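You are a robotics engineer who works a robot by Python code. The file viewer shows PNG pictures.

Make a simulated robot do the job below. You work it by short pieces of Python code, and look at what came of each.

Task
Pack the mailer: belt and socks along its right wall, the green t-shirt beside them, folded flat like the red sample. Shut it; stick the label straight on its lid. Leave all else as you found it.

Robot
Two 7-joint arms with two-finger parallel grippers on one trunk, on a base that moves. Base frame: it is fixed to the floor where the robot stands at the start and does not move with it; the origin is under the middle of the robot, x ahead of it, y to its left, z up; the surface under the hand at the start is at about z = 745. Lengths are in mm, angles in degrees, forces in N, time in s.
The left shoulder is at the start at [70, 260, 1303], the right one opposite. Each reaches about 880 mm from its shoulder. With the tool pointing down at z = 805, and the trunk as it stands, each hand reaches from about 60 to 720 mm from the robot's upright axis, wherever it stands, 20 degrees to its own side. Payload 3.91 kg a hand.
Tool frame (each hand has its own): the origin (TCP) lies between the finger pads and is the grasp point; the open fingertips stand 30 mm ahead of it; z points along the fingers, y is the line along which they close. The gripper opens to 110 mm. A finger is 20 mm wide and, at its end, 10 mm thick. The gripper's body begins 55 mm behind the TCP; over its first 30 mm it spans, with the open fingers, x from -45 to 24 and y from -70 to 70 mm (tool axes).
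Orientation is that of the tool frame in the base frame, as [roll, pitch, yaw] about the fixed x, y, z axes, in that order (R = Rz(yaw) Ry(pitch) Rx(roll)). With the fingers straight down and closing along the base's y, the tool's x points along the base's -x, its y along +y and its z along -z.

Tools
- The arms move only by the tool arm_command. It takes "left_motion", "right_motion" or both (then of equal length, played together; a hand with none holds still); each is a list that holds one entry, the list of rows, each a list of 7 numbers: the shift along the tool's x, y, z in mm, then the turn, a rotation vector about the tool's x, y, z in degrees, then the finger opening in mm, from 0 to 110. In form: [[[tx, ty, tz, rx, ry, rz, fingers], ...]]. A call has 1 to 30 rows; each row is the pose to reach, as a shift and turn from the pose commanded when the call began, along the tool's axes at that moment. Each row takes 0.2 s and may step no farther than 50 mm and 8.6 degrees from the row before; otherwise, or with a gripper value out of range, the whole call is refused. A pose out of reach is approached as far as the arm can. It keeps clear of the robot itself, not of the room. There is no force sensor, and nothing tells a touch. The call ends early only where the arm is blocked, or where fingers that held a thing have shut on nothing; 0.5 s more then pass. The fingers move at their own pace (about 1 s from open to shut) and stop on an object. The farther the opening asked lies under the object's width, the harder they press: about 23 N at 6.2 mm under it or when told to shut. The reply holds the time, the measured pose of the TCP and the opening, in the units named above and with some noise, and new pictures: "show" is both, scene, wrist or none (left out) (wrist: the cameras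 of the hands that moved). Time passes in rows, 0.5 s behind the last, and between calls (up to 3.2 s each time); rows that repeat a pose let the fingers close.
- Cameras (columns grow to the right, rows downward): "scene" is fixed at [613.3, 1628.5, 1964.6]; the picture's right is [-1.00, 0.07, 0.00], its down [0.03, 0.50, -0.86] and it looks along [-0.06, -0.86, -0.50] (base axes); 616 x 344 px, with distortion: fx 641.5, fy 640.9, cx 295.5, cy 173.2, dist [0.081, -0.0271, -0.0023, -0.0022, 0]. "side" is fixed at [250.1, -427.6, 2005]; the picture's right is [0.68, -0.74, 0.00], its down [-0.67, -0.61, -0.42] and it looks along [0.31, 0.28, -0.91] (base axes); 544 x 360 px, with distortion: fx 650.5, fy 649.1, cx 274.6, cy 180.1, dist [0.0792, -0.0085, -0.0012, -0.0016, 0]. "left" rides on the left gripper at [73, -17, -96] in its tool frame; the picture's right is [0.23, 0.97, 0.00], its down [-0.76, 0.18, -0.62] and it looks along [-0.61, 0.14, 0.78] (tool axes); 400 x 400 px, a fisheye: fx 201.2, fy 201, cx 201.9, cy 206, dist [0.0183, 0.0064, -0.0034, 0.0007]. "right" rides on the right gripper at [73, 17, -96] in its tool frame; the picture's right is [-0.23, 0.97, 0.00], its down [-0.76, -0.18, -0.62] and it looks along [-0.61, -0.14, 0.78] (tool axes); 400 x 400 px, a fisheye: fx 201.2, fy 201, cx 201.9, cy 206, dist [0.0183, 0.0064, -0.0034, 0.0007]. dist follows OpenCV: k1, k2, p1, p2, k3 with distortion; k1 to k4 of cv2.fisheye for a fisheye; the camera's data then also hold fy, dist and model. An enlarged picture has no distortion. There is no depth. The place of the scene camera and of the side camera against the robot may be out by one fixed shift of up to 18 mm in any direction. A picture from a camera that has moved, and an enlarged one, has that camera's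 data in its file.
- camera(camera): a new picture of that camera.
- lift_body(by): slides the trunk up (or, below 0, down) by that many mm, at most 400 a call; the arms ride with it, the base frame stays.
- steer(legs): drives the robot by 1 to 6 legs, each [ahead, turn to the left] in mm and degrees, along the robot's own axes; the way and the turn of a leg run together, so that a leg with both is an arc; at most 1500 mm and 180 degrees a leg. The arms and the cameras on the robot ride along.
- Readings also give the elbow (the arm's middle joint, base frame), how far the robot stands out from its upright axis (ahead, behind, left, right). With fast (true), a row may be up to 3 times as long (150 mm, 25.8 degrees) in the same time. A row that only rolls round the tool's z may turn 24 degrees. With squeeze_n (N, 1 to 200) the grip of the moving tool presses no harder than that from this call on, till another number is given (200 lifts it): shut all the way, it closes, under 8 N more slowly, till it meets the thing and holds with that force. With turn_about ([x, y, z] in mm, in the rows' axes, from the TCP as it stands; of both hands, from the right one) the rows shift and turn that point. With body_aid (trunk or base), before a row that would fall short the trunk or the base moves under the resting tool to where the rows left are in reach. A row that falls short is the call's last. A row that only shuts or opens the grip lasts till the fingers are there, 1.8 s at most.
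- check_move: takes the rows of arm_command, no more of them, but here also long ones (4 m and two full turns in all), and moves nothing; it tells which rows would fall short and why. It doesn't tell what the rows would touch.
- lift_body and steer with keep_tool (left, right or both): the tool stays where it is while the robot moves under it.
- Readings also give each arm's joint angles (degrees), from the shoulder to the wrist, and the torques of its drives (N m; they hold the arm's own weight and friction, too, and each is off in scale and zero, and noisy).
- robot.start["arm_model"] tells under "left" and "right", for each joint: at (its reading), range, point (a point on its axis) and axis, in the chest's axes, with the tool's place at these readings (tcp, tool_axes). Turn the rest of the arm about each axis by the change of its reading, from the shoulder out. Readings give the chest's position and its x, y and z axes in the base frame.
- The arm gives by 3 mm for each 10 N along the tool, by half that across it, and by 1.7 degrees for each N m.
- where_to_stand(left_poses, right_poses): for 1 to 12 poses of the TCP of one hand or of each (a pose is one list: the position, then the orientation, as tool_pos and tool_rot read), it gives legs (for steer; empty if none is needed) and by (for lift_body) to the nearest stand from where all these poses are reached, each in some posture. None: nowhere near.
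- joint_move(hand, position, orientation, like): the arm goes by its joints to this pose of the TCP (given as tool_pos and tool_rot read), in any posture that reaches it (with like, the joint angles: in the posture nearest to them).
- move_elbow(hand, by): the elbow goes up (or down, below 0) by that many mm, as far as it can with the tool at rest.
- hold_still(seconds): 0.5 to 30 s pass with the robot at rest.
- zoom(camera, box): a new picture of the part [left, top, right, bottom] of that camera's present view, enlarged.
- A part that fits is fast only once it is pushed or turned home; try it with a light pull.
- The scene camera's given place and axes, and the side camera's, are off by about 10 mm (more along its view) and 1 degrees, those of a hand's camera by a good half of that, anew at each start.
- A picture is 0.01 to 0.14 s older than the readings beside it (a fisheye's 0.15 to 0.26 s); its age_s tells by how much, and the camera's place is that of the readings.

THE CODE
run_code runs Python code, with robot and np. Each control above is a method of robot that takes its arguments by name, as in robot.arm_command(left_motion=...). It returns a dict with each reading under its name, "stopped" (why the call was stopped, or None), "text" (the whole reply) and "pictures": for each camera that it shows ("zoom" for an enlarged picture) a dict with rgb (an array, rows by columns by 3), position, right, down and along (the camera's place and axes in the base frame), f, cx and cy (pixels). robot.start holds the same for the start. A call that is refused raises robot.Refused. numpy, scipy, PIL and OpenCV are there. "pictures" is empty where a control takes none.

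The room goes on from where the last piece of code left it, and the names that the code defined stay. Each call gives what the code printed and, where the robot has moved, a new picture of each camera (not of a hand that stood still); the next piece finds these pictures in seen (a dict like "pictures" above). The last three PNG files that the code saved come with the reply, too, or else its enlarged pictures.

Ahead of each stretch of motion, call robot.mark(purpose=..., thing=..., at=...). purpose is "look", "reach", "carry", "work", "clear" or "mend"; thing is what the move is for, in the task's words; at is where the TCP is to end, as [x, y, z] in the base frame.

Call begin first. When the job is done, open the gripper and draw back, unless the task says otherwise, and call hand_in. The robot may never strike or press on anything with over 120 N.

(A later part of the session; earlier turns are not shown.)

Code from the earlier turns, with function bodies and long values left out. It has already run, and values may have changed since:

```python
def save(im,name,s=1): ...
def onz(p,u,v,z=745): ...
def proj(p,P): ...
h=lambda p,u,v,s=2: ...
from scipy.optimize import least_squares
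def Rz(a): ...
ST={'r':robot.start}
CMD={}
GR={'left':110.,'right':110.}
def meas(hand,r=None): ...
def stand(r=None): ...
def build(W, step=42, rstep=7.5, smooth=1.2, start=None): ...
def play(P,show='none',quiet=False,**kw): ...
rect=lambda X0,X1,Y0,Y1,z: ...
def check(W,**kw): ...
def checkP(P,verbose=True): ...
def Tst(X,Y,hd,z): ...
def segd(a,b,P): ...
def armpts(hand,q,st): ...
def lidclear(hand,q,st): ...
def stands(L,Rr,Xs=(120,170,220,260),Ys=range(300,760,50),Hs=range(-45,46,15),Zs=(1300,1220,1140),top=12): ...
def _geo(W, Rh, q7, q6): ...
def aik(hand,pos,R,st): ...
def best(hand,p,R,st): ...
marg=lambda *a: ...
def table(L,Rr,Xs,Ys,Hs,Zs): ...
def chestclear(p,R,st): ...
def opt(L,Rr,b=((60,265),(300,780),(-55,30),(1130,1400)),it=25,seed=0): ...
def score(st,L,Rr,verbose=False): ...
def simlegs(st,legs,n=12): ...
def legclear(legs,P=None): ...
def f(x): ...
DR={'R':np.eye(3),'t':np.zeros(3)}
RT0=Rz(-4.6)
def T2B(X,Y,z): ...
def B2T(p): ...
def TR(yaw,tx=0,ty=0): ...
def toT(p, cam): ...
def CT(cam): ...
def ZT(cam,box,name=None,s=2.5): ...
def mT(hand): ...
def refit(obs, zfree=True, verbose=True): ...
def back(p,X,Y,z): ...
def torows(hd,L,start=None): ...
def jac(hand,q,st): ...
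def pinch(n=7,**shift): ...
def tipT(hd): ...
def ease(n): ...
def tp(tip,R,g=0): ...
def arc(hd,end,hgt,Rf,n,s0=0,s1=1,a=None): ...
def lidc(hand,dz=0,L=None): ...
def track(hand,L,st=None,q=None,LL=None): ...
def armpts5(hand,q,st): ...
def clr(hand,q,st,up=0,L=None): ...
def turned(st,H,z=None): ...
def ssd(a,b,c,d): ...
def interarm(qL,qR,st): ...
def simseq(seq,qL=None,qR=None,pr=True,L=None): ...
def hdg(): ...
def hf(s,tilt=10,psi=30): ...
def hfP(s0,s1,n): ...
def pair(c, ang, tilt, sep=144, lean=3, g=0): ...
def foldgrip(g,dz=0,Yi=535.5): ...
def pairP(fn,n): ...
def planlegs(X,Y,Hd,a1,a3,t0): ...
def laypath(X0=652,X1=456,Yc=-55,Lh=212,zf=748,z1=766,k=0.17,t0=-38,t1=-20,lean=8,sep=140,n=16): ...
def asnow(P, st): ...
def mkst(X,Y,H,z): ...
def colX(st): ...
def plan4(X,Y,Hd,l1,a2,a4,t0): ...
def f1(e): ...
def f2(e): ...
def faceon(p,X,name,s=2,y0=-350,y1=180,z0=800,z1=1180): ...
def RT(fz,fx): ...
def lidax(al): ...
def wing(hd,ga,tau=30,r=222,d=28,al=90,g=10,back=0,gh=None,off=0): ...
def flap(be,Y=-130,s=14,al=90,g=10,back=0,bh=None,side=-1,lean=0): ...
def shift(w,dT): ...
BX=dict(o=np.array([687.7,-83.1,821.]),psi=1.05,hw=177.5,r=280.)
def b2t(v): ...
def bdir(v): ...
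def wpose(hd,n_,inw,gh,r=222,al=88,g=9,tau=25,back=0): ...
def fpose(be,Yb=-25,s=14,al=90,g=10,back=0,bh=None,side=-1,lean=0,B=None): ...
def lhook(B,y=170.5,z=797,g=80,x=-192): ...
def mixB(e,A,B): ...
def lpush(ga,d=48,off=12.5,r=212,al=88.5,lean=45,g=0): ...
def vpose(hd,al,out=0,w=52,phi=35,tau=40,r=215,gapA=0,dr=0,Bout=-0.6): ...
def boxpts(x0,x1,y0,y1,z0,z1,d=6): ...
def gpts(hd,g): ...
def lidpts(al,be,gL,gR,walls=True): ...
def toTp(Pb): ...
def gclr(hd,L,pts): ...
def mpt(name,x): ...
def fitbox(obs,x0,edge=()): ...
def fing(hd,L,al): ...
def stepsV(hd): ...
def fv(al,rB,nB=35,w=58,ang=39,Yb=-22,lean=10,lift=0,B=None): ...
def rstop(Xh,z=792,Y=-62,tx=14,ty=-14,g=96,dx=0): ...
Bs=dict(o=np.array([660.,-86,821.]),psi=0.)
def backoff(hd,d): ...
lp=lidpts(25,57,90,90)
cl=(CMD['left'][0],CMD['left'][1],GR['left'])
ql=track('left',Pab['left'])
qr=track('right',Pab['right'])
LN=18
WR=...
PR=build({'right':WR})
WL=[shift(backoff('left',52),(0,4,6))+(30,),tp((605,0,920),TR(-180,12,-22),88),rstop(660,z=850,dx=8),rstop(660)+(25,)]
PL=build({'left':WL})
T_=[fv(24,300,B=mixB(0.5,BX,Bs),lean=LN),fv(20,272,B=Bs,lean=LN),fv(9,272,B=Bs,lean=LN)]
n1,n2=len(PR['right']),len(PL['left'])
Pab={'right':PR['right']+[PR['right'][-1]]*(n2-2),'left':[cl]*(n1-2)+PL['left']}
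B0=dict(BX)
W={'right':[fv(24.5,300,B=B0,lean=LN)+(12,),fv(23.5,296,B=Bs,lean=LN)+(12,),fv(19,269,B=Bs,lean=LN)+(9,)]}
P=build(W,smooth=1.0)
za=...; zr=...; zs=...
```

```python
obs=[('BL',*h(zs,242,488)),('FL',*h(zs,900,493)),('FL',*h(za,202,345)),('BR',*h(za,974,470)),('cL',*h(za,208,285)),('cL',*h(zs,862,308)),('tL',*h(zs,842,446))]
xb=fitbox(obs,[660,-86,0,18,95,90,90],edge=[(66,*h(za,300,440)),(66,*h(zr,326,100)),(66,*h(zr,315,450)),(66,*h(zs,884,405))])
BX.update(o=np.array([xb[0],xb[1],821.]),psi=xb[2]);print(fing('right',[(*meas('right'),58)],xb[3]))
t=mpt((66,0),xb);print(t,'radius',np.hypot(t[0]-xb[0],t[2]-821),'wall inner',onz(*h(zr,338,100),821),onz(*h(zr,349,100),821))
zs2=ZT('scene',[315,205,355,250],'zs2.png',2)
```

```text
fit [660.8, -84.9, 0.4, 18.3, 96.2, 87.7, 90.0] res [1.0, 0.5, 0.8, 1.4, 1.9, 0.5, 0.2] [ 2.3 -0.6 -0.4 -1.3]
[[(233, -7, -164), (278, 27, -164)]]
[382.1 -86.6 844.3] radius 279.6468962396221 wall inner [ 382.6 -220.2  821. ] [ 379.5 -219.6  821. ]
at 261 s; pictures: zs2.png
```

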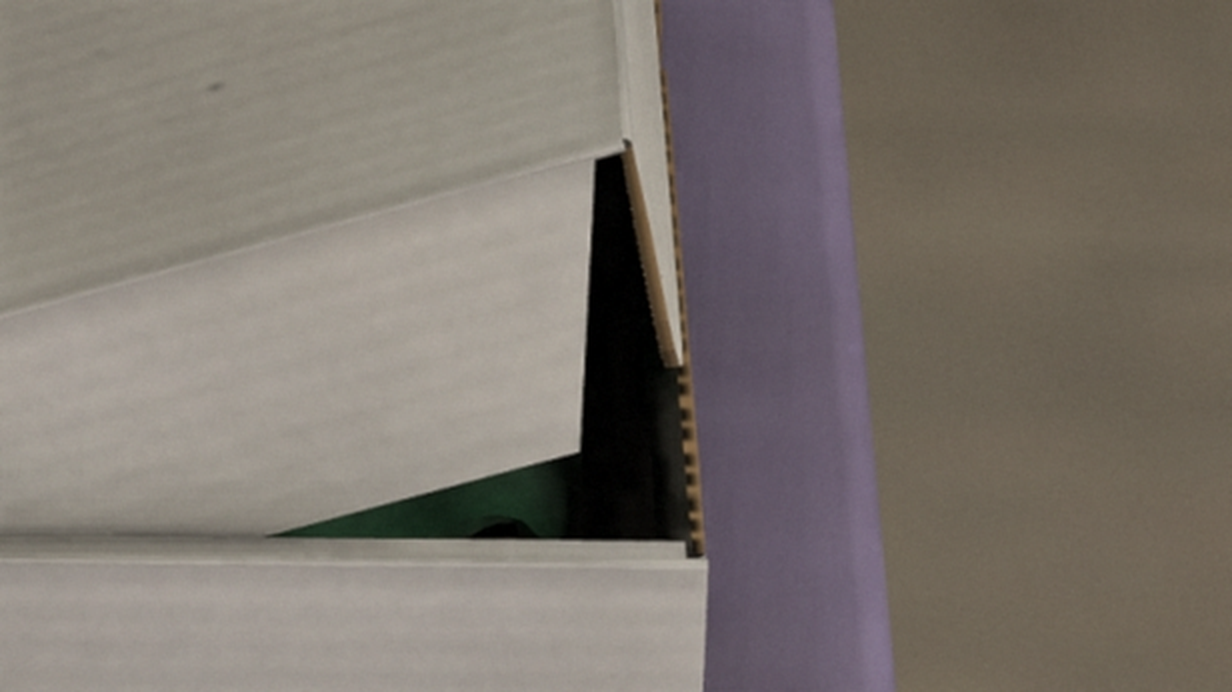

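```python
Bs=dict(o=np.array([660.,-86,821.]),psi=0.)
W={'right':[fv(17.6,263,B=Bs,lean=LN)+(5,),fv(14,263,B=Bs,lean=LN)+(9,),fv(10.3,263.5,B=Bs,lean=LN)+(9,)]}
P=build(W,smooth=1.0)
if checkP(P):
    play(P);print('left dev',meas('left')[0]-CMD['left'][0])
    za=ZT('side',[110,200,230,320],'za.png',2);zs=ZT('scene',[235,170,365,270],'zs.png',2)
    zr=ZT('right',[160,20,330,240],'zr.png',2)
```

```text
7 rows: every row is in reach
right [ 382.3 -154.6  876.1] [-150.8   15.6  -86.3] w 58.2 q [  59   12 -140  112    8  -70   42] elb [427.0, -432.0, 1201.0]
t 263.0 stand [  78.7  -78.7   -5.  1415.5]
dev {'right': array([-4.7, -0.4,  0.8])}
left dev [ 0.5 -0.4  1.9]
at 263 s; pictures: scene, right, side, za.png, zs.png, zr.png
```

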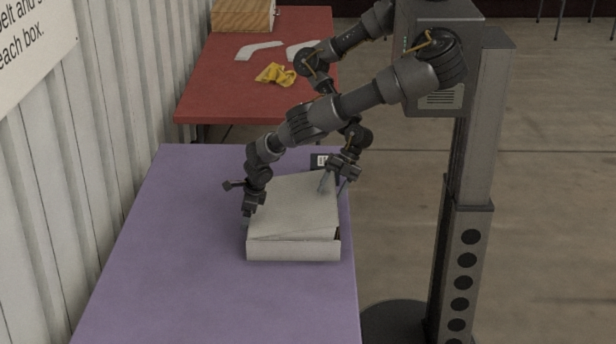

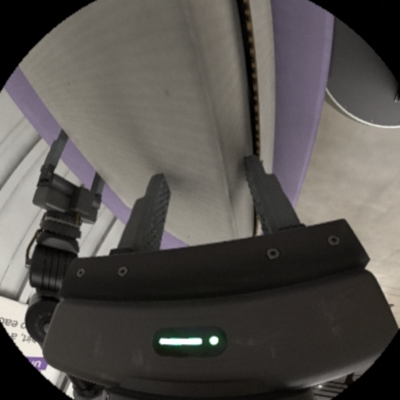

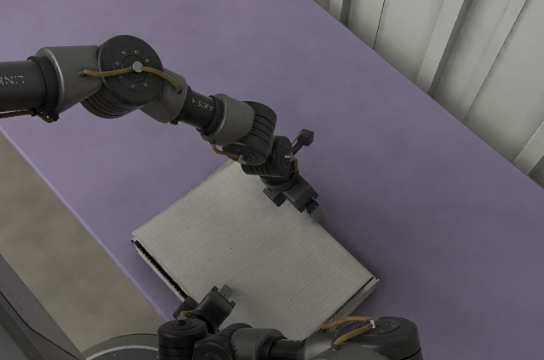

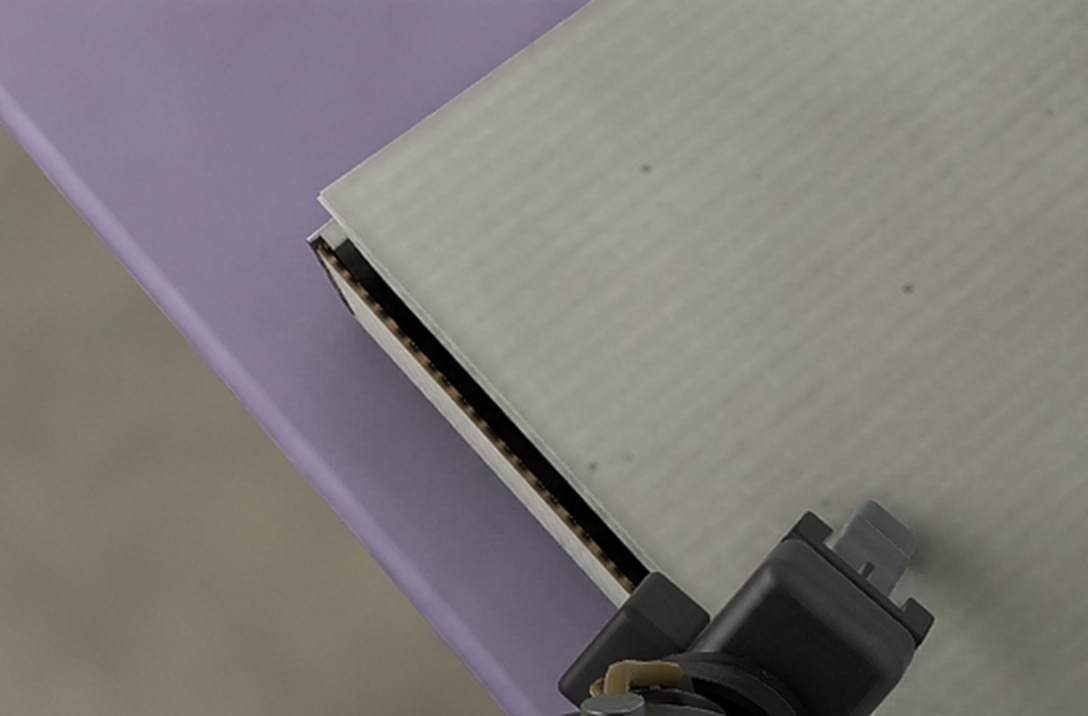

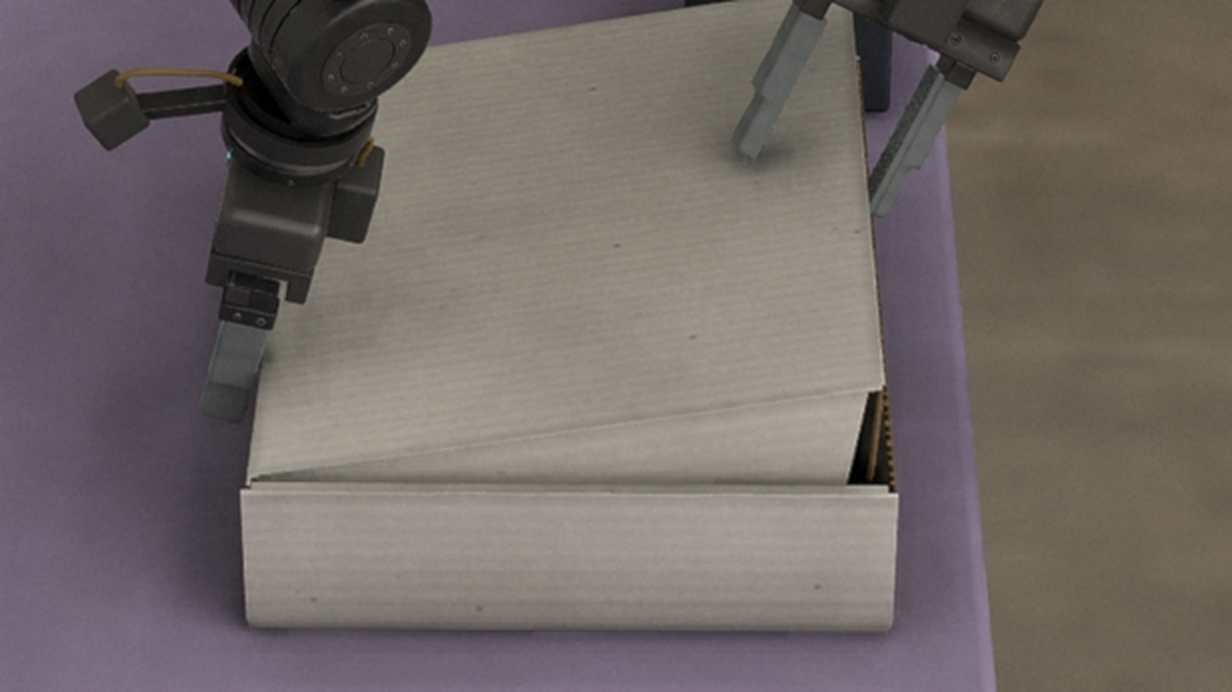

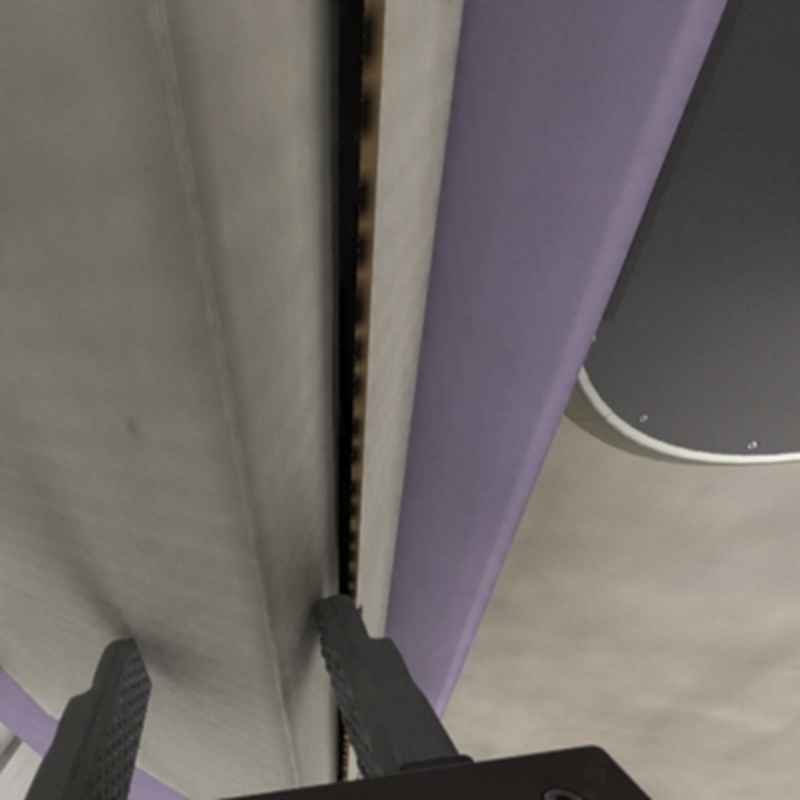

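```python
def fv2(al,rB,ang,**k): return fv(al,rB,nB=58*np.sin(np.radians(ang))-1.5,ang=ang,B=Bs,lean=LN,**k)
W={'right':[fv2(9.7,291,37)+(14,),fv2(4,292,32)+(11,),fv2(0,292,28)+(7,)]}
P=build(W,smooth=0.8)
if checkP(P):
    robot.mark(purpose='work',thing="mailer's lid",at=[float(x) for x in W['right'][-1][0]])
    play(P);print('left dev',meas('left')[0]-CMD['left'][0])
    za=ZT('side',[110,200,230,320],'za.png',2);zs=ZT('scene',[235,170,365,270],'zs.png',2)
    zr=ZT('right',[130,0,330,240],'zr.png',2)
```

```text
8 rows: every row is in reach
right [ 357.1 -151.7  847.7] [-149.    15.5  -86.2] w 59.4 q [  50   12 -144  107   34  -70   20] elb [391.0, -428.0, 1158.0]
t 265.0 stand [  75.3  -78.8   -5.  1416. ]
dev {'right': array([-4.1,  0. , 10.9])}
left dev [-4.2 -1.1  1.7]
at 265 s; pictures: scene, right, left, side, za.png, zs.png, zr.png
```

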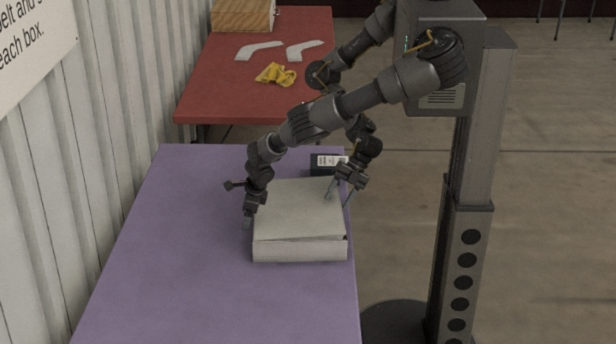

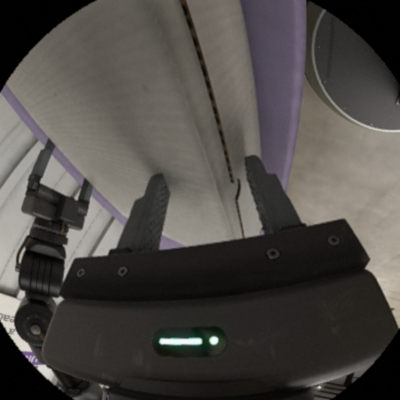

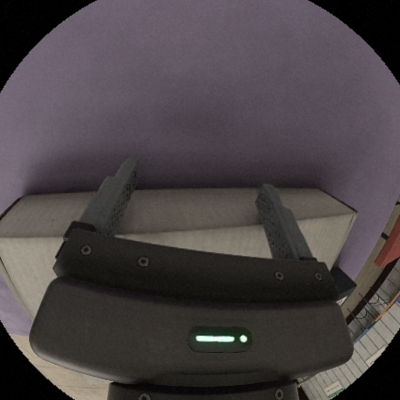

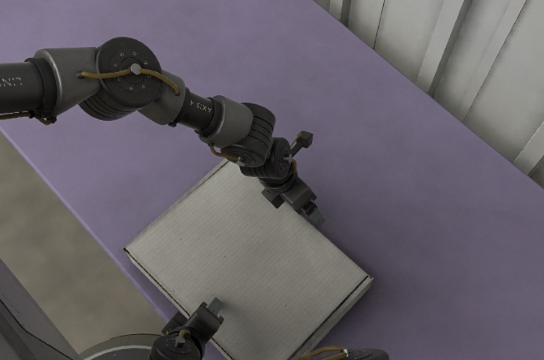

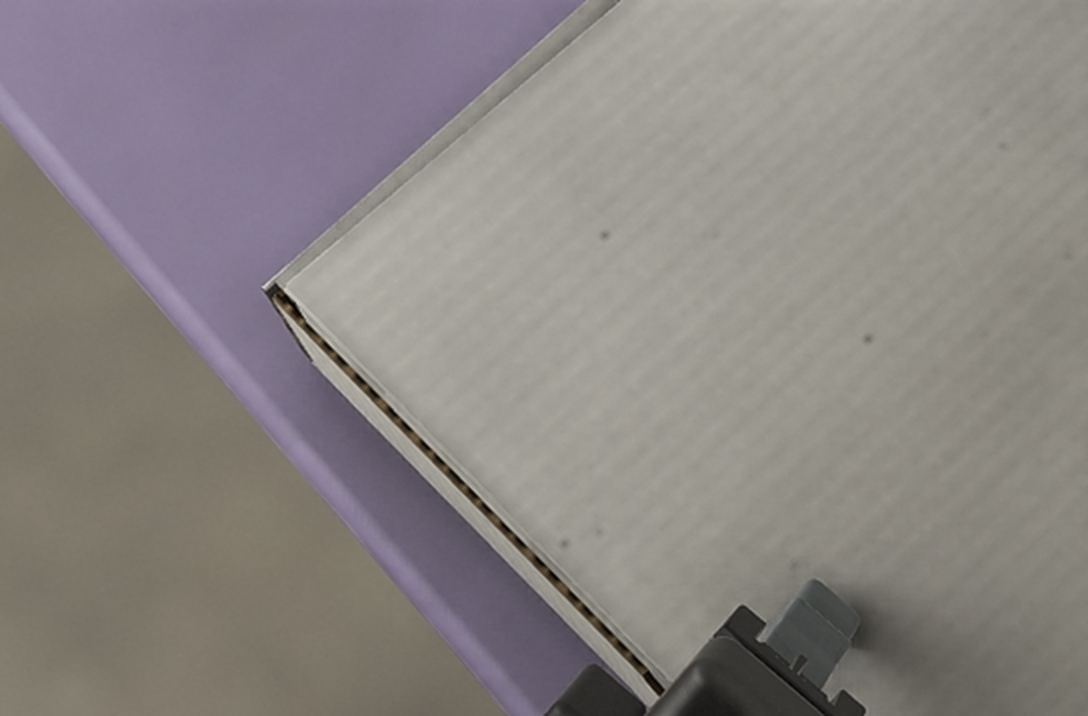

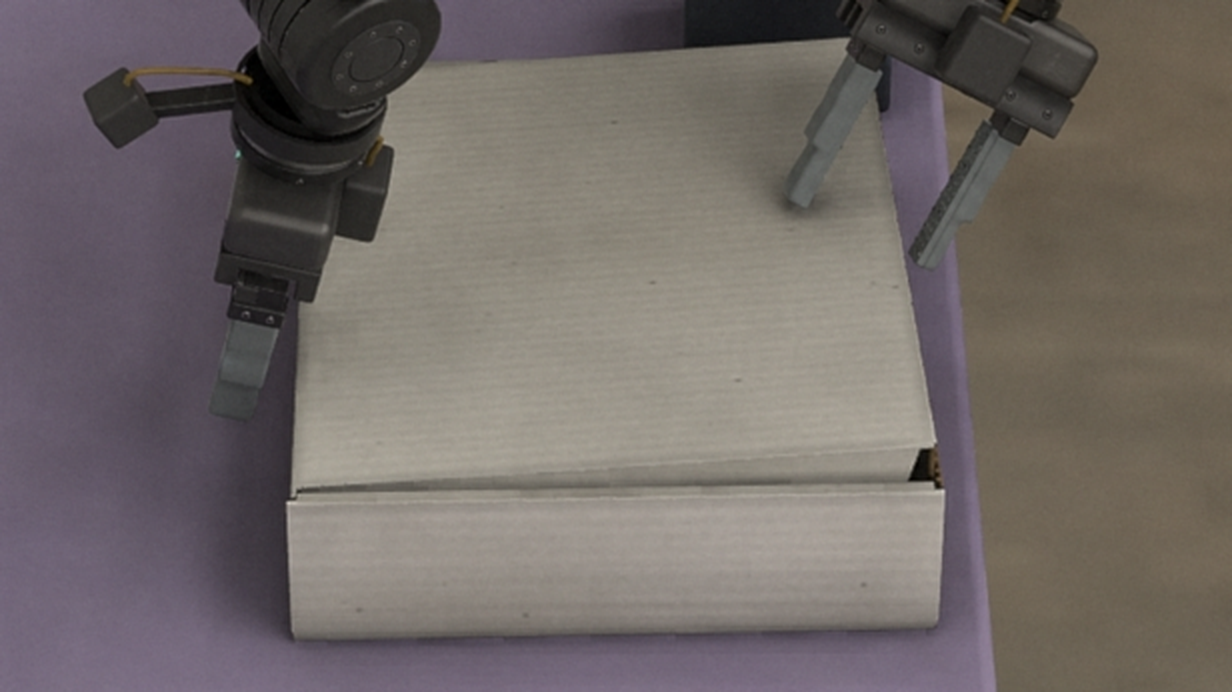

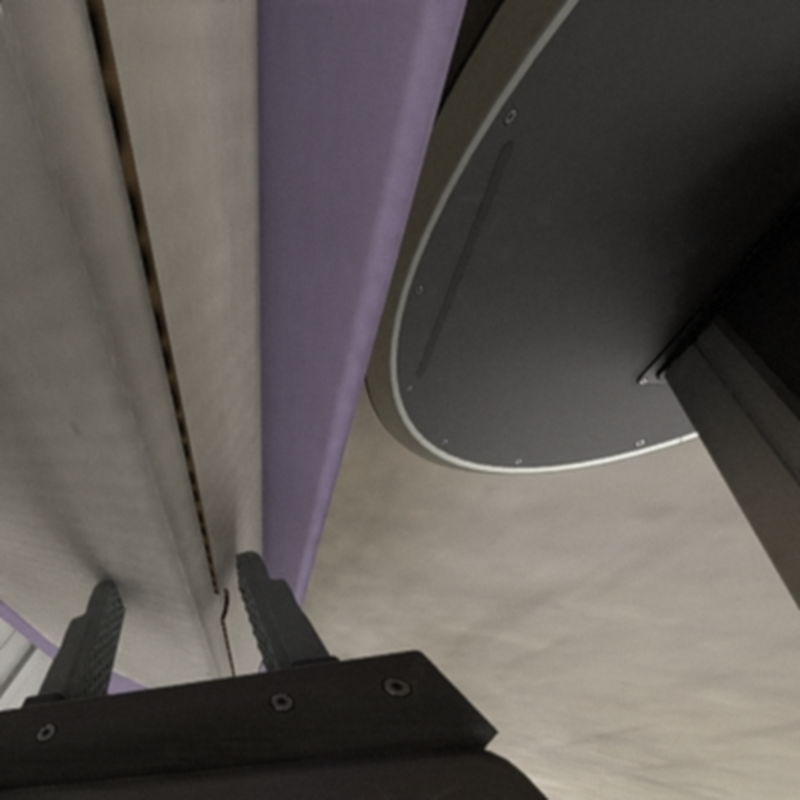

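```python
obs=[('BL',*h(zs,286,501)),('FL',*h(zs,945,489)),('FL',*h(za,262,288)),('cL',*h(za,283,287)),('cL',*h(zs,934,443))]
zb=ZT('side',[300,230,400,360],'zb.png',2);zw=ZT('side',[130,20,470,330]);zw2=ZT('side',[325,170,435,310]);zw3=ZT('side',[130,215,300,360])
xb=fitbox(obs,[645,-86,1.5,3,95,90,90])
# earlier views (same camera geometry), box then at hinge (729.4,-83.2), psi 0
for nm,uv in dict(top=(528,650),left=(487,700),right=(582,690),band1=(577,675),band2=(580,692),sockBR=(722,565),sockFR=(600,681)).items():
    z=775 if nm.startswith('sock') else 768
    print(nm,onz(*h(zw,*uv),z)-[729.4,-83.2,0])
print('wall',onz(*h(zw,592,714),821)-[729.4,-83.2,0])
print(ST['r']['right_joint torques'])
```

```text
fit [647.7, -75.8, 2.7, 3.4, 95.0, 90.0, 90.0] res [1.8, 1.2, 0.5, 2.4, 0.3] []
top [-197.8 -102.2  768. ]
left [-251.1 -109.5  768. ]
right [-188.3 -156.6  768. ]
band1 [-182.6 -144.9  768. ]
band2 [-190.7 -156.6  768. ]
sockBR [ -28.5 -162.2  775. ]
sockFR [-173.8 -162.2  775. ]
wall [-206.8 -182.3  821. ]
[8.67, 3.52, -0.37, -2.82, -1.36, -0.27, 0.39]
at 265 s; pictures: zb.png
```

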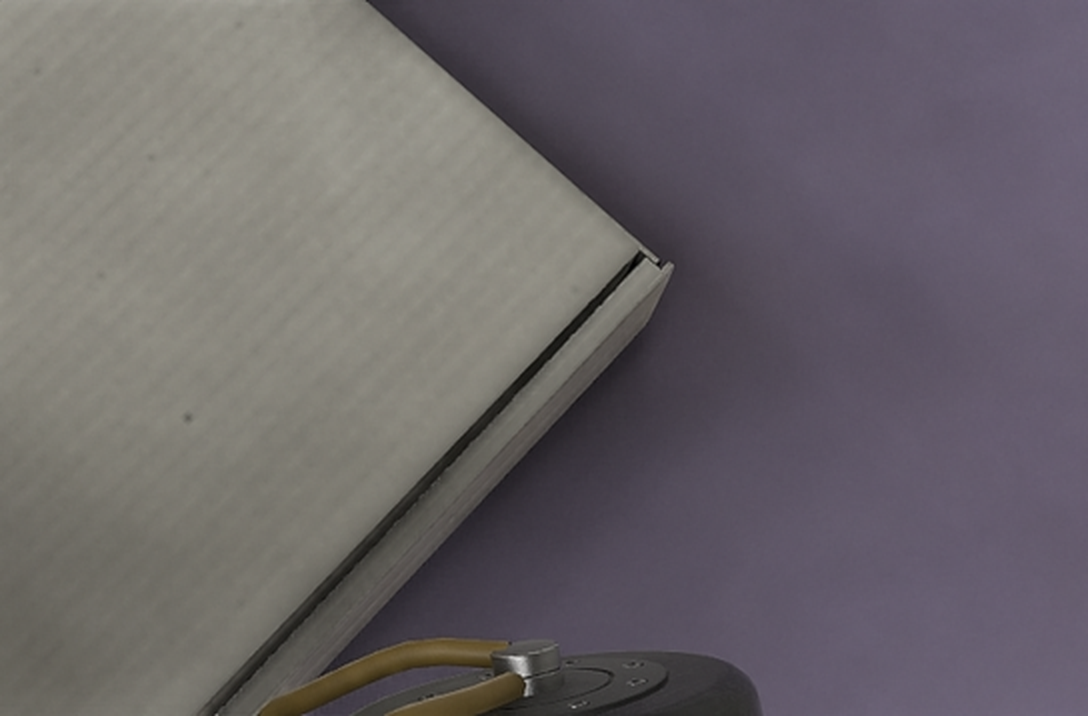

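```python
def inbox(P,o,psi): return (Rz(-psi)@(P-np.array([o[0],o[1],0])))
pts=[(781,585),(810,515),(878,484),(945,512),(975,590),(948,660),(880,690),(808,660)]
Q=np.array([inbox(onz(*h(zw3,*uv),769),(687.7,-83.1),1.05) for uv in pts]);print(Q)
f=lambda x:np.hypot(Q[:,0]-x[0],Q[:,1]-x[1])-x[2];s=least_squares(f,[-220,-135,39]);print(s.x,s.fun)
print('wall inner top',inbox(onz(*h(zw3,921,714),821),(687.7,-83.1),1.05),inbox(onz(*h(zw3,1086,556),821),(687.7,-83.1),1.05),'front',inbox(onz(*h(zw3,770,710),821),(687.7,-83.1),1.05))
print('outer',inbox(onz(*h(zw3,952,714),821),(687.7,-83.1),1.05))
print('band',[inbox(onz(*h(zw3,*uv),770),(687.7,-83.1),1.05) for uv in((773,613),(785,641),(963,532),(976,560))])
zr3=ZT('right',[150,100,280,240],'zr.png',2);zs3=ZT('scene',[320,220,360,255],'zs.png',2)
```

```text
[[-241.5 -104.4  769. ]
 [-215.1  -92.8  769. ]
 [-188.  -102.3  769. ]
 [-177.  -127.9  769. ]
 [-189.8 -156.9  769. ]
 [-215.6 -168.4  769. ]
 [-241.8 -158.6  769. ]
 [-253.5 -131.9  769. ]]
[-215.2 -130.4   38. ] [-1.  -0.4  1.1  0.3 -1.2  0.1  0.8  0.4]
wall inner top [-244.1 -181.2  821. ] [-161.1 -182.8  821. ] front [-282.  -142.7  821. ]
outer [-236.1 -188.9  821. ]
band [array([-251.1, -110.1,  770. ]), array([-255. , -120.9,  770. ]), array([-177.7, -138.3,  770. ]), array([-181.7, -149.3,  770. ])]
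at 265 s; pictures: zr.png, zs.png
```

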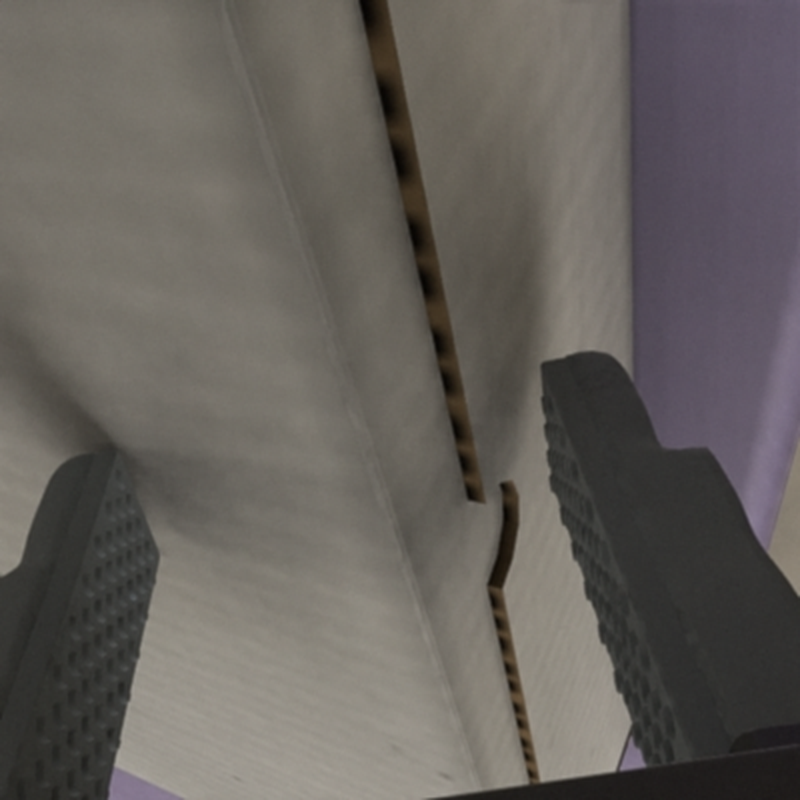

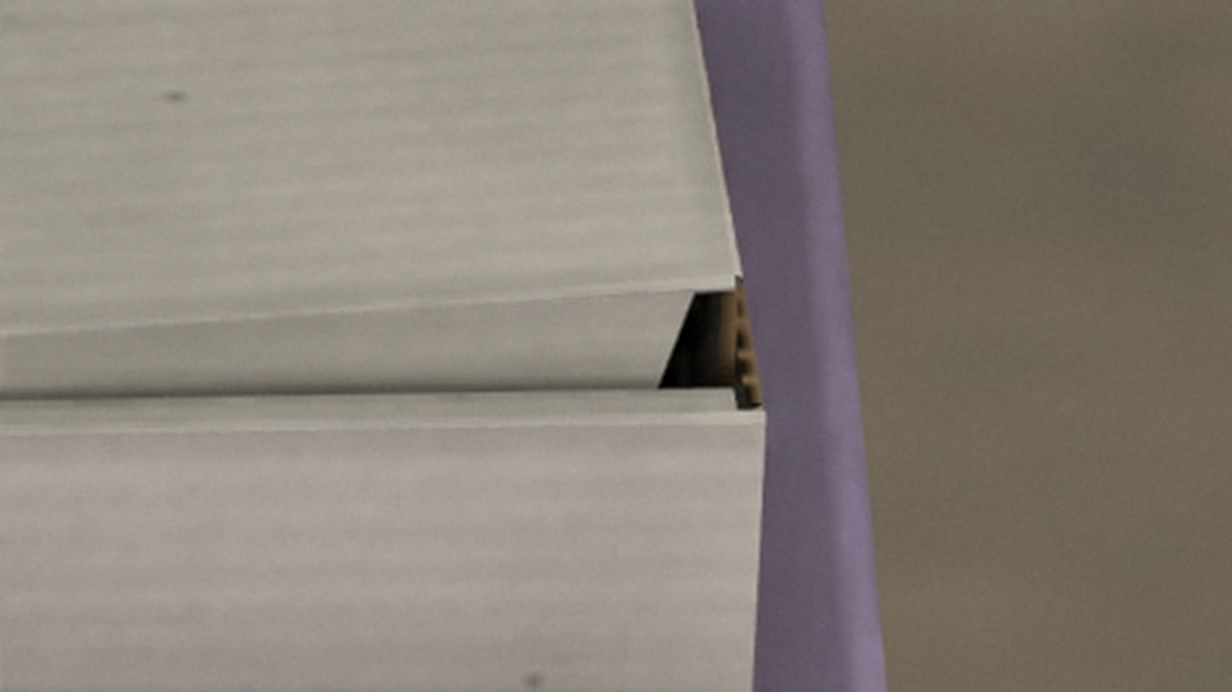

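```python
zw4=ZT('side',[100,100,440,360]);zw5=ZT('scene',[220,130,380,270])
pts=[(460,705),(475,668),(515,652),(555,667),(573,703)]
Q=np.array([inbox(onz(*h(zw4,*uv),769),(623,-80.2),1.0) for uv in pts]);print(Q)
s=least_squares(lambda x:np.hypot(Q[:,0]-x[0],Q[:,1]-x[1])-38,[-220,-135]);print(s.x,s.fun)
print('wall',inbox(onz(*h(zw4,597,714),821),(623,-80.2),1.0),'band',inbox(onz(*h(zw4,566,677),770),(623,-80.2),1.0))
print('scene belt top far',inbox(onz(*h(zw5,742,315),769),(623,-80.2),1.0),'front',inbox(onz(*h(zw5,800,345),769),(623,-80.2),1.0),'back',inbox(onz(*h(zw5,688,345),769),(623,-80.2),1.0))
print('belt bottom near',inbox(onz(*h(zw5,752,393),749),(623,-80.2),1.0),'top near',[inbox(onz(*h(zw5,752,371),z),(623,-80.2),1.0) for z in(765,769,775)])
print('shirt fold',[inbox(onz(*h(zw5,u,v),760),(623,-80.2),1.0) for u,v in((828,430),(840,500))],[inbox(onz(*h(zw4,u,v),760),(623,-80.2),1.0) for u,v in((217,497),(290,590),(385,675))])
print(ST['r']['text'])
```

```text
[[-236.2 -108.6  769. ]
 [-212.2  -97.5  769. ]
 [-185.3 -108.5  769. ]
 [-172.7 -134.7  769. ]
 [-180.6 -160.3  769. ]]
[-210.5 -136.2] [-0.2  0.8 -0.5 -0.1  0.4]
wall [-181.1 -182.5  821. ] band [-172.1 -144.8  770. ]
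scene belt top far [-211.8 -170.3  769. ] front [-251.  -130.1  769. ] back [-172.2 -130.   769. ]
belt bottom near [-216.4  -98.9  749. ] top near [array([-216.2, -102.4,  765. ]), array([-215.8,  -96.2,  769. ]), array([-215.3,  -86.8,  775. ])]
shirt fold [array([-265.2,  -36. ,  760. ]), array([-267.9,   46.7,  760. ])] [array([-261.7,  120. ,  760. ]), array([-267.5,   32.9,  760. ]), array([-258.7,  -56.8,  760. ])]
time: 265.0
left_tool_pos: [656.4, -118.9, 821.9]
left_tool_rot: [166.3, -14.1, -5.6]
left_width: 96.7
left_joint angles: [62.1, -5.4, -125.3, 41.2, -29.3, -0.8, -35.3]
left_joint torques: [24.79, -2.05, 2.74, 1.02, 0.99, -0.15, 0.0]
left_elbow: [487.0, 85.0, 1225.0]
right_tool_pos: [357.1, -151.7, 847.7]
right_tool_rot: [-149.0, 15.5, -86.2]
right_width: 59.4
right_joint angles: [50.2, 12.0, -144.0, 107.2, 33.8, -69.5, 19.8]
right_joint torques: [8.67, 3.52, -0.37, -2.82, -1.36, -0.27, 0.39]
right_elbow: [391.0, -428.0, 1158.0]
right joints allow a turn about the tool's z of: [260.0, -210.0]
trunk travel left (down, up): [-925.0, 15.0]
robot x, y, heading: [82.2, -76.8, -4.8]
stands out: [650.0, 280.0, 320.0, 390.0]
chest position: [75.3, -78.8, 1416.0]
chest axes: [[0.9962, -0.087, 0.0027], [0.087, 0.9962, 0.0002], [-0.0027, 0.0001, 1.0]]
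at 265 s; pictures: 503_zoom.png, 504_zoom.png
```

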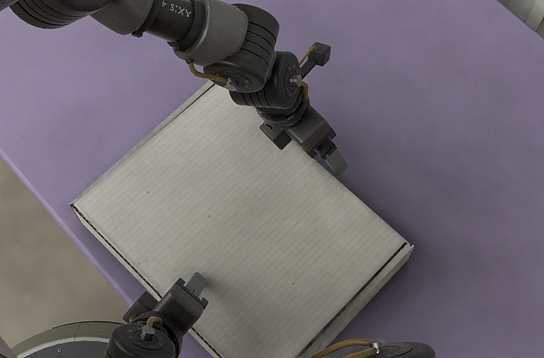

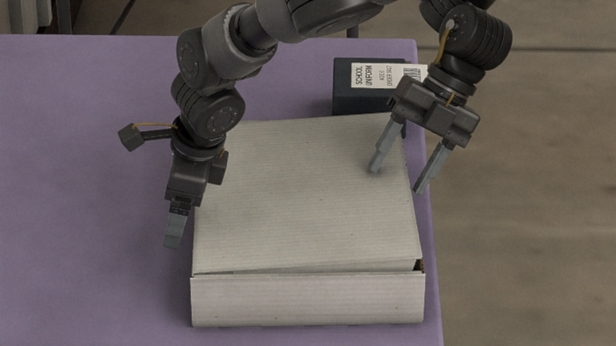

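```python
def enh(p,g=0.55): return (255*(p['rgb']/255.)**g).astype(np.uint8)
cs_=CT('side');print(proj(cs_,mpt('FL',xb)),proj(cs_,mpt('FR',xb)),proj(cs_,mpt('BR',xb)))
q1=ZT('side',[118,240,168,290]);q2=ZT('scene',[335,222,355,245]);q3=ZT('side',[270,300,340,360])
save(enh(q1,0.7),'q1.png',2);save(enh(q2,0.5),'q2.png',2);save(enh(q3,0.5),'q3.png',2)
```

```text
[[122.8 248.2]] [[263.7 393.6]] [[371.9 278.5]]
at 265 s; pictures: q1.png, q2.png, q3.png
```

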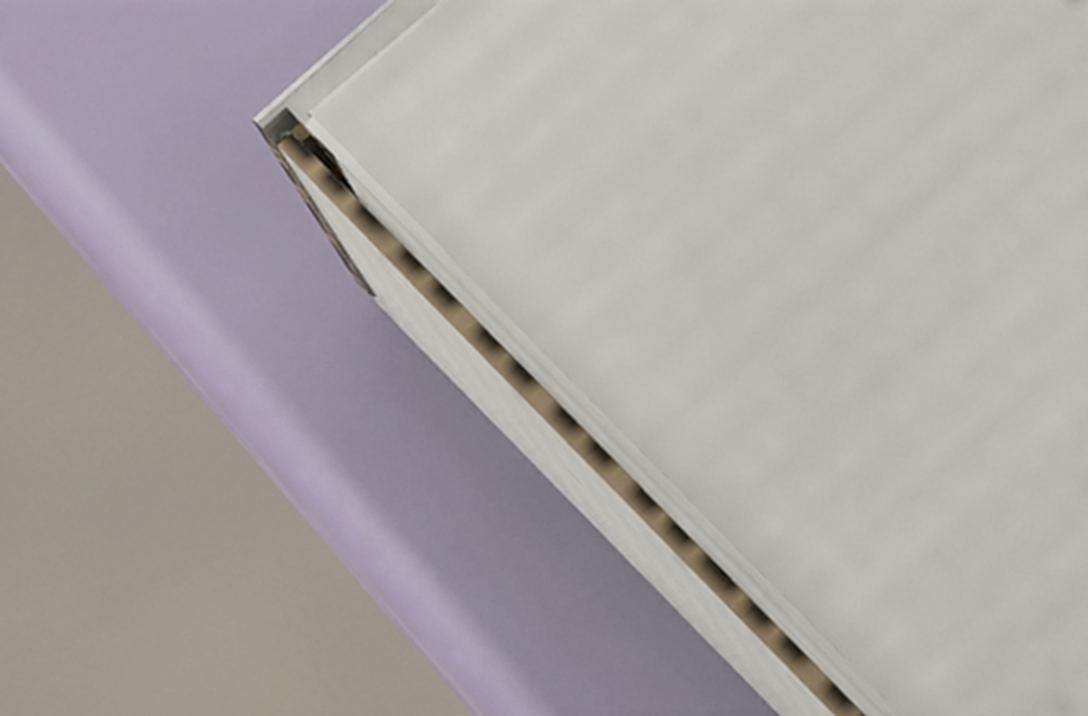

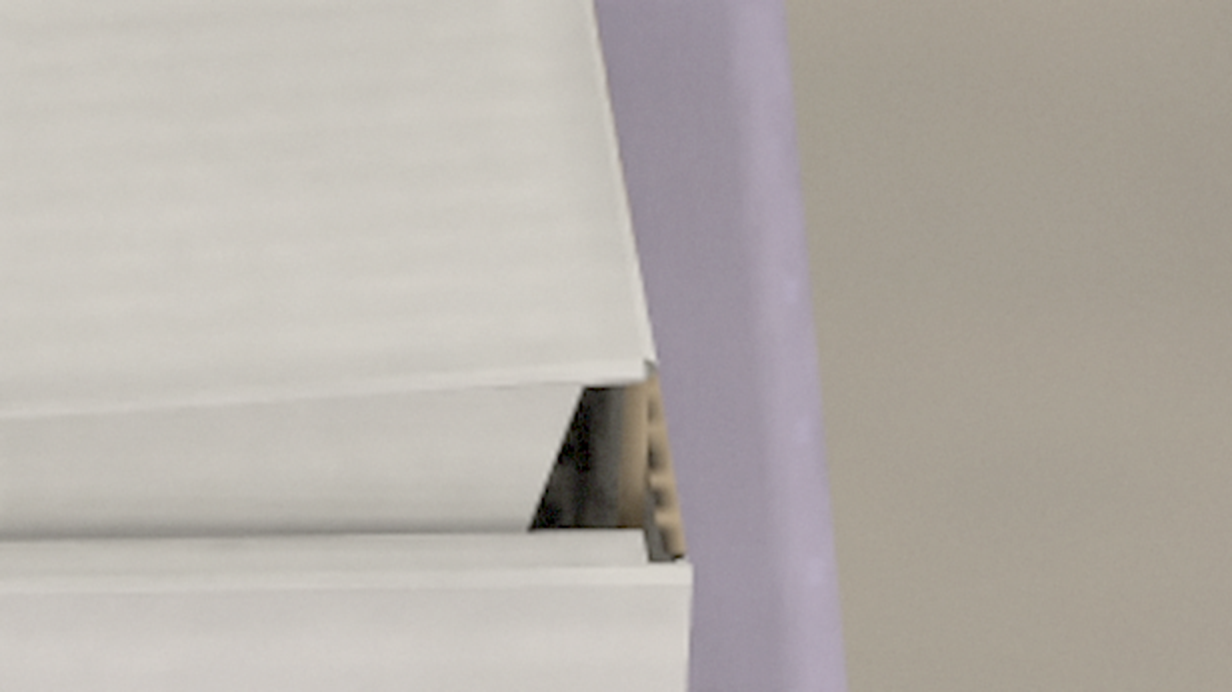

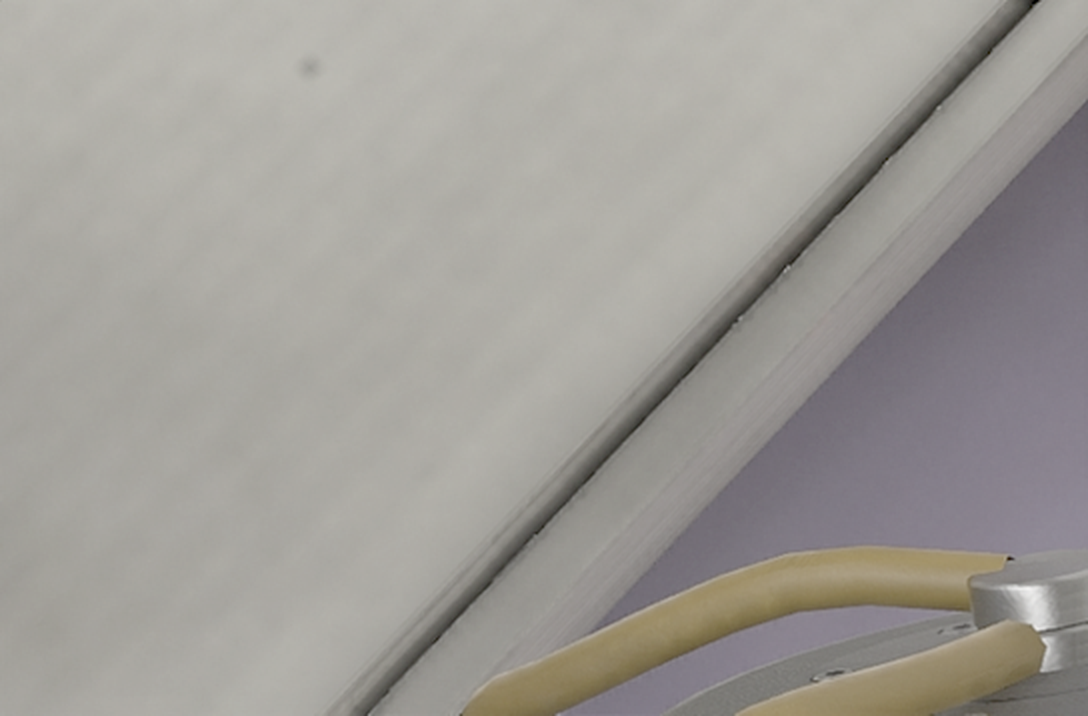

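```python
z0=meas('right')[0].copy();q2a=q2
r=robot.hold_still(seconds=2.0);ST['r']=r;print(z0,meas('right')[0],r['right_joint torques'])
q2=ZT('scene',[335,222,355,245])
def prof(p): return p['rgb'][150:300,200:250].astype(float).mean((1,2))
a,b=prof(q2a),prof(q2);ga,gb=np.gradient(a),np.gradient(b)
print(np.round(a[::3]).astype(int),np.round(b[::3]).astype(int))
d=np.hstack([enh(q2a,0.5)[120:330,200:400],enh(q2,0.5)[120:330,200:400]]);save(d,'q2.png',3)
```

```text
[ 357.1 -151.7  847.7] [ 357.6 -151.7  847.7] [8.58, 3.75, 0.02, -2.24, -1.2, -0.17, 0.45]
[160 160 161 164 164 163 161 160 157 154 153 152 160 163 159 146 145 144 145 146 146 146 147 149 149 149 148 146 145 144 140 136 135 133 127 125 117  99  81
 111 130 135 143 143 141 149 156 156 147 147] [160 160 161 163 165 163 162 159 157 155 153 152 160 163 159 146 145 145 145 146 146 145 147 148 149 150 148 146 145 144 140 137 136 133 128 125 118  98  81
 111 129 135 143 142 141 148 156 156 147 147]
at 267 s; pictures: scene, side, q2.png
```

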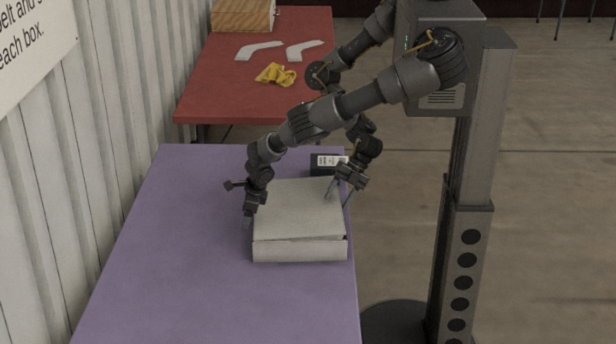

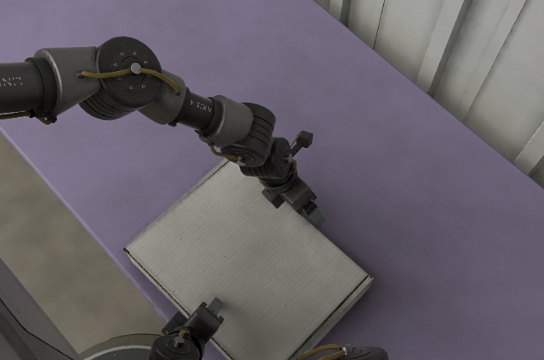

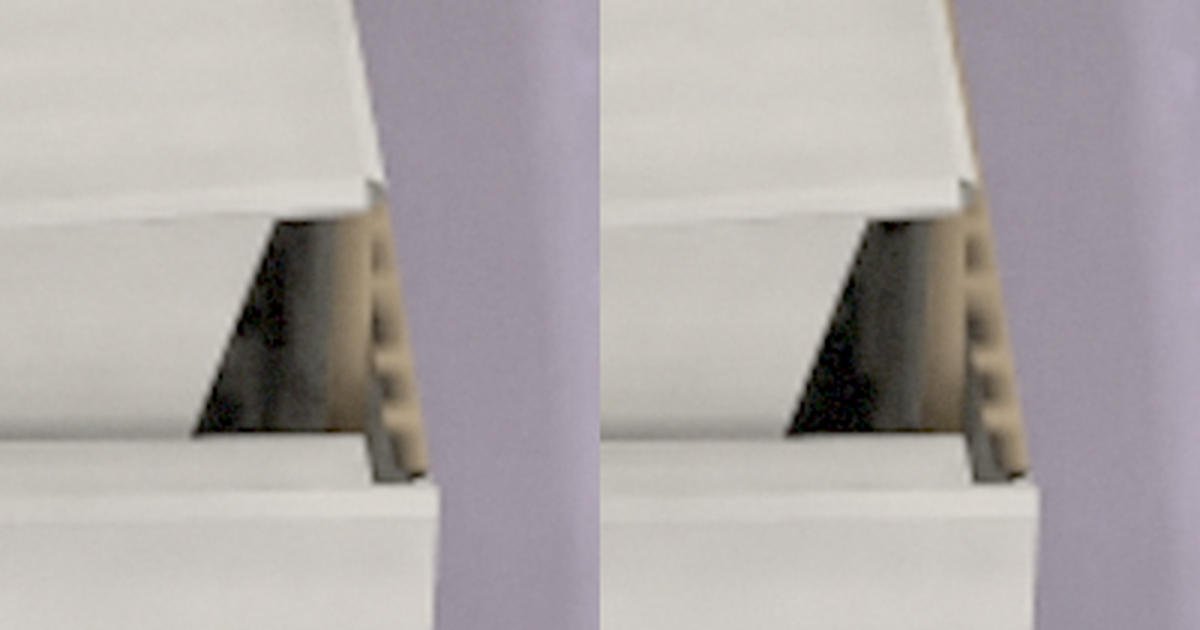

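```python
BX.update(o=np.array([647.7,-75.8,821.]),psi=2.7);Bn=dict(BX);Bs=dict(o=np.array([652.,-78,821.]),psi=0.)
def fv3(al,rB,B,w=30,ang=28,gap=2.5,Yb=-14,**k): return fv(al,rB,nB=w*np.sin(np.radians(ang))-1.5-gap,w=w,ang=ang,B=B,lean=LN,Yb=Yb,**k)
print(fing('right',[(CMD['right'][0],CMD['right'][1],58)],3.4), inbox(tipT('right'),Bn['o'],2.7))
LS=rstop(652,z=795,Y=-48,tx=5,ty=-16,g=90)
WR=[fv(3.4,294,nB=20,w=58,ang=28,B=Bn,lean=LN,Yb=-26)+(12,),fv3(3.4,290,Bn,Yb=-20)+(12,2.5),fv3(3.4,273,Bs)+(8,),fv3(12,273,Bs)+(10,)]
WL=[rstop(660,z=794,Y=-55,tx=10,ty=-15,g=92),LS,LS,LS]
P=build({'right':WR,'left':WL},smooth=0.8)
up=[fv3(a,273,Bs) for a in(20,30,40,50)]
print(gclr('right',P['right'][:5],lidpts(3.4,94,88,88)))
BX.update(Bs)
print([gclr('left',[LS],lidpts(a,94,88,88)) for a in(30,50,56)])
for q,e in track('left',P['left'])[-1:]+track('right',P['right']+up)[-5:]: print(np.round(q).astype(int),e)
checkP({'right':P['right']+up,'left':P['left']+[LS]*4})
ql=track('left',P['left'])[-1][0];print([interarm(ql,q,stand()) for q,e in track('right',P['right']+up)[-5:]])
```

```text
[[(232, 6, -165), (281, 37, -168)]] [-256.8  -20.1  811.6]
[(0, 47), (2, 58), (6, 66), (5, 69), (4, 71)]
[[(0, 15)], [(0, 1)], [(0, 1)]]
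[  62   -6 -125   34  -33   14  -37] 0.0
[ 41  21 -96 115 -51 -63  61] 0.0
[ 51  18 -94 117 -68 -49  83] 0.0
[ 58  18 -89 115 -74 -31  88] 0.0
[ 63  18 -84 108 -77 -13  87] 0.0
[ 68  16 -81  95 -81   4  80] 0.0
17 rows: every row is in reach
[302, 283, 245, 211, 181]
at 267 s; pictures: scene, side
```

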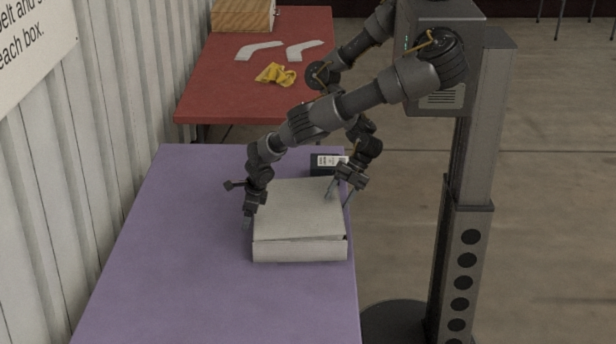

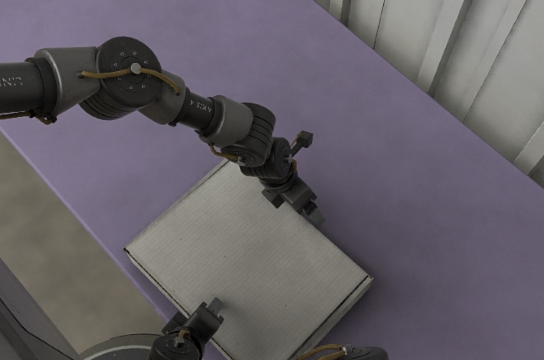

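```python
for z,tx,ty in((800,3,-12),(800,0,-14),(800,5,-10),(800,-3,-16)):
    LS=rstop(652,z=z,Y=-45,tx=tx,ty=ty,g=86);print(z,tx,ty,[gclr('left',[LS],lidpts(a,60,88,88))[0][1] for a in(40,44,48)],np.round(track('left',[LS])[0][0]));checkP({'left':[LS]})
def bpose(x,yin,z,w=60,tx=16,B=None):
    B=B or BX;R=TR(180+B['psi'],tx,0)
    return tp(B['o']+Rz(B['psi'])@np.array([x,yin-w/2,z-821.]),R,w)
for al in(40,44,48):
    lp=lidpts(al,58,86,86);p_=bpose(-240,-177,759);q,e=track('right',[fv3(30,290,Bs),bpose(-300,-177,900),p_])[-1]
    print(al,gclr('right',[bpose(-252,-177,759),bpose(-238,-168,759)],lp),np.round(q),e,clr('right',q,stand(),L=(lp@(DR['R']@RT0).T+DR['t'])) , clr('right',q,stand(),L=lp))
```

```text
800 3 -12 [14, 10, 6] [  63.  -10. -129.   30.  -37.   17.  -34.]
1 rows: every row is in reach
800 0 -14 [17, 13, 9] [  62.  -11. -135.   25.  -34.   27.  -31.]
1 rows: every row is in reach
800 5 -10 [13, 9, 5] [  63.   -9. -128.   32.  -38.   12.  -34.]
1 rows: every row is in reach
800 -3 -16 [19, 15, 11] [  61.  -13. -145.   20.  -26.   37.  -23.]
1 rows: every row is in reach
40 [(1, 3), (12, 5)] [  61.   18. -146.  101.  -20.  -53.  -20.] 0.0 [261, 35, 4, 12, 18] [279, 70, 41, 27, 25]
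44 [(1, 14), (12, 6)] [  61.   18. -146.  101.  -20.  -53.  -20.] 0.0 [246, 27, 9, 23, 19] [267, 62, 47, 27, 29]
48 [(1, 14), (12, 6)] [  61.   18. -146.  101.  -20.  -53.  -20.] 0.0 [232, 19, 13, 23, 20] [256, 57, 52, 27, 38]
at 267 s; pictures: scene, side
```

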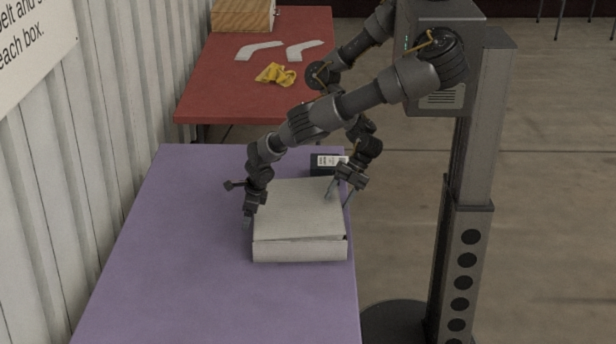

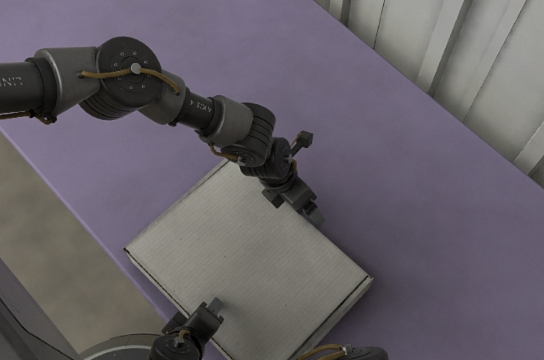

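```python
LS=rstop(652,z=800,Y=-45,tx=0,ty=-14,g=86)
WL=[rstop(660,z=797,Y=-54,tx=7,ty=-14,g=90),LS,LS,LS]
WR[-1]=fv3(15,273,Bs)+(11,)
P=build({'right':WR,'left':WL},smooth=0.8)
if checkP(P):
    robot.mark(purpose='mend',thing="mailer's lid",at=[float(x) for x in WR[-1][0]])
    play(P)
    zs=ZT('scene',[235,170,365,270],'zs.png',2)
```

```text
14 rows: every row is in reach
right [ 372.3 -137.5  916.3] [-167.1   17.7  -91.3] w 31.0 q [ 28  19 -71 116 -78 -64  65] elb [298.0, -453.0, 1094.0]
left [ 655.1 -100.5  830.3] [166.2  -0.4  -4.9] w 86.4 q [  62  -10 -128   26  -38   22  -36] elb [479.0, 57.0, 1226.0]
t 270.5 stand [  79.   -78.8   -5.  1414.7]
dev {'right': array([-4.8, -0.3,  0.2]), 'left': array([ 1.4, -0.4,  1.2])}
at 271 s; pictures: scene, right, left, side, zs.png
```

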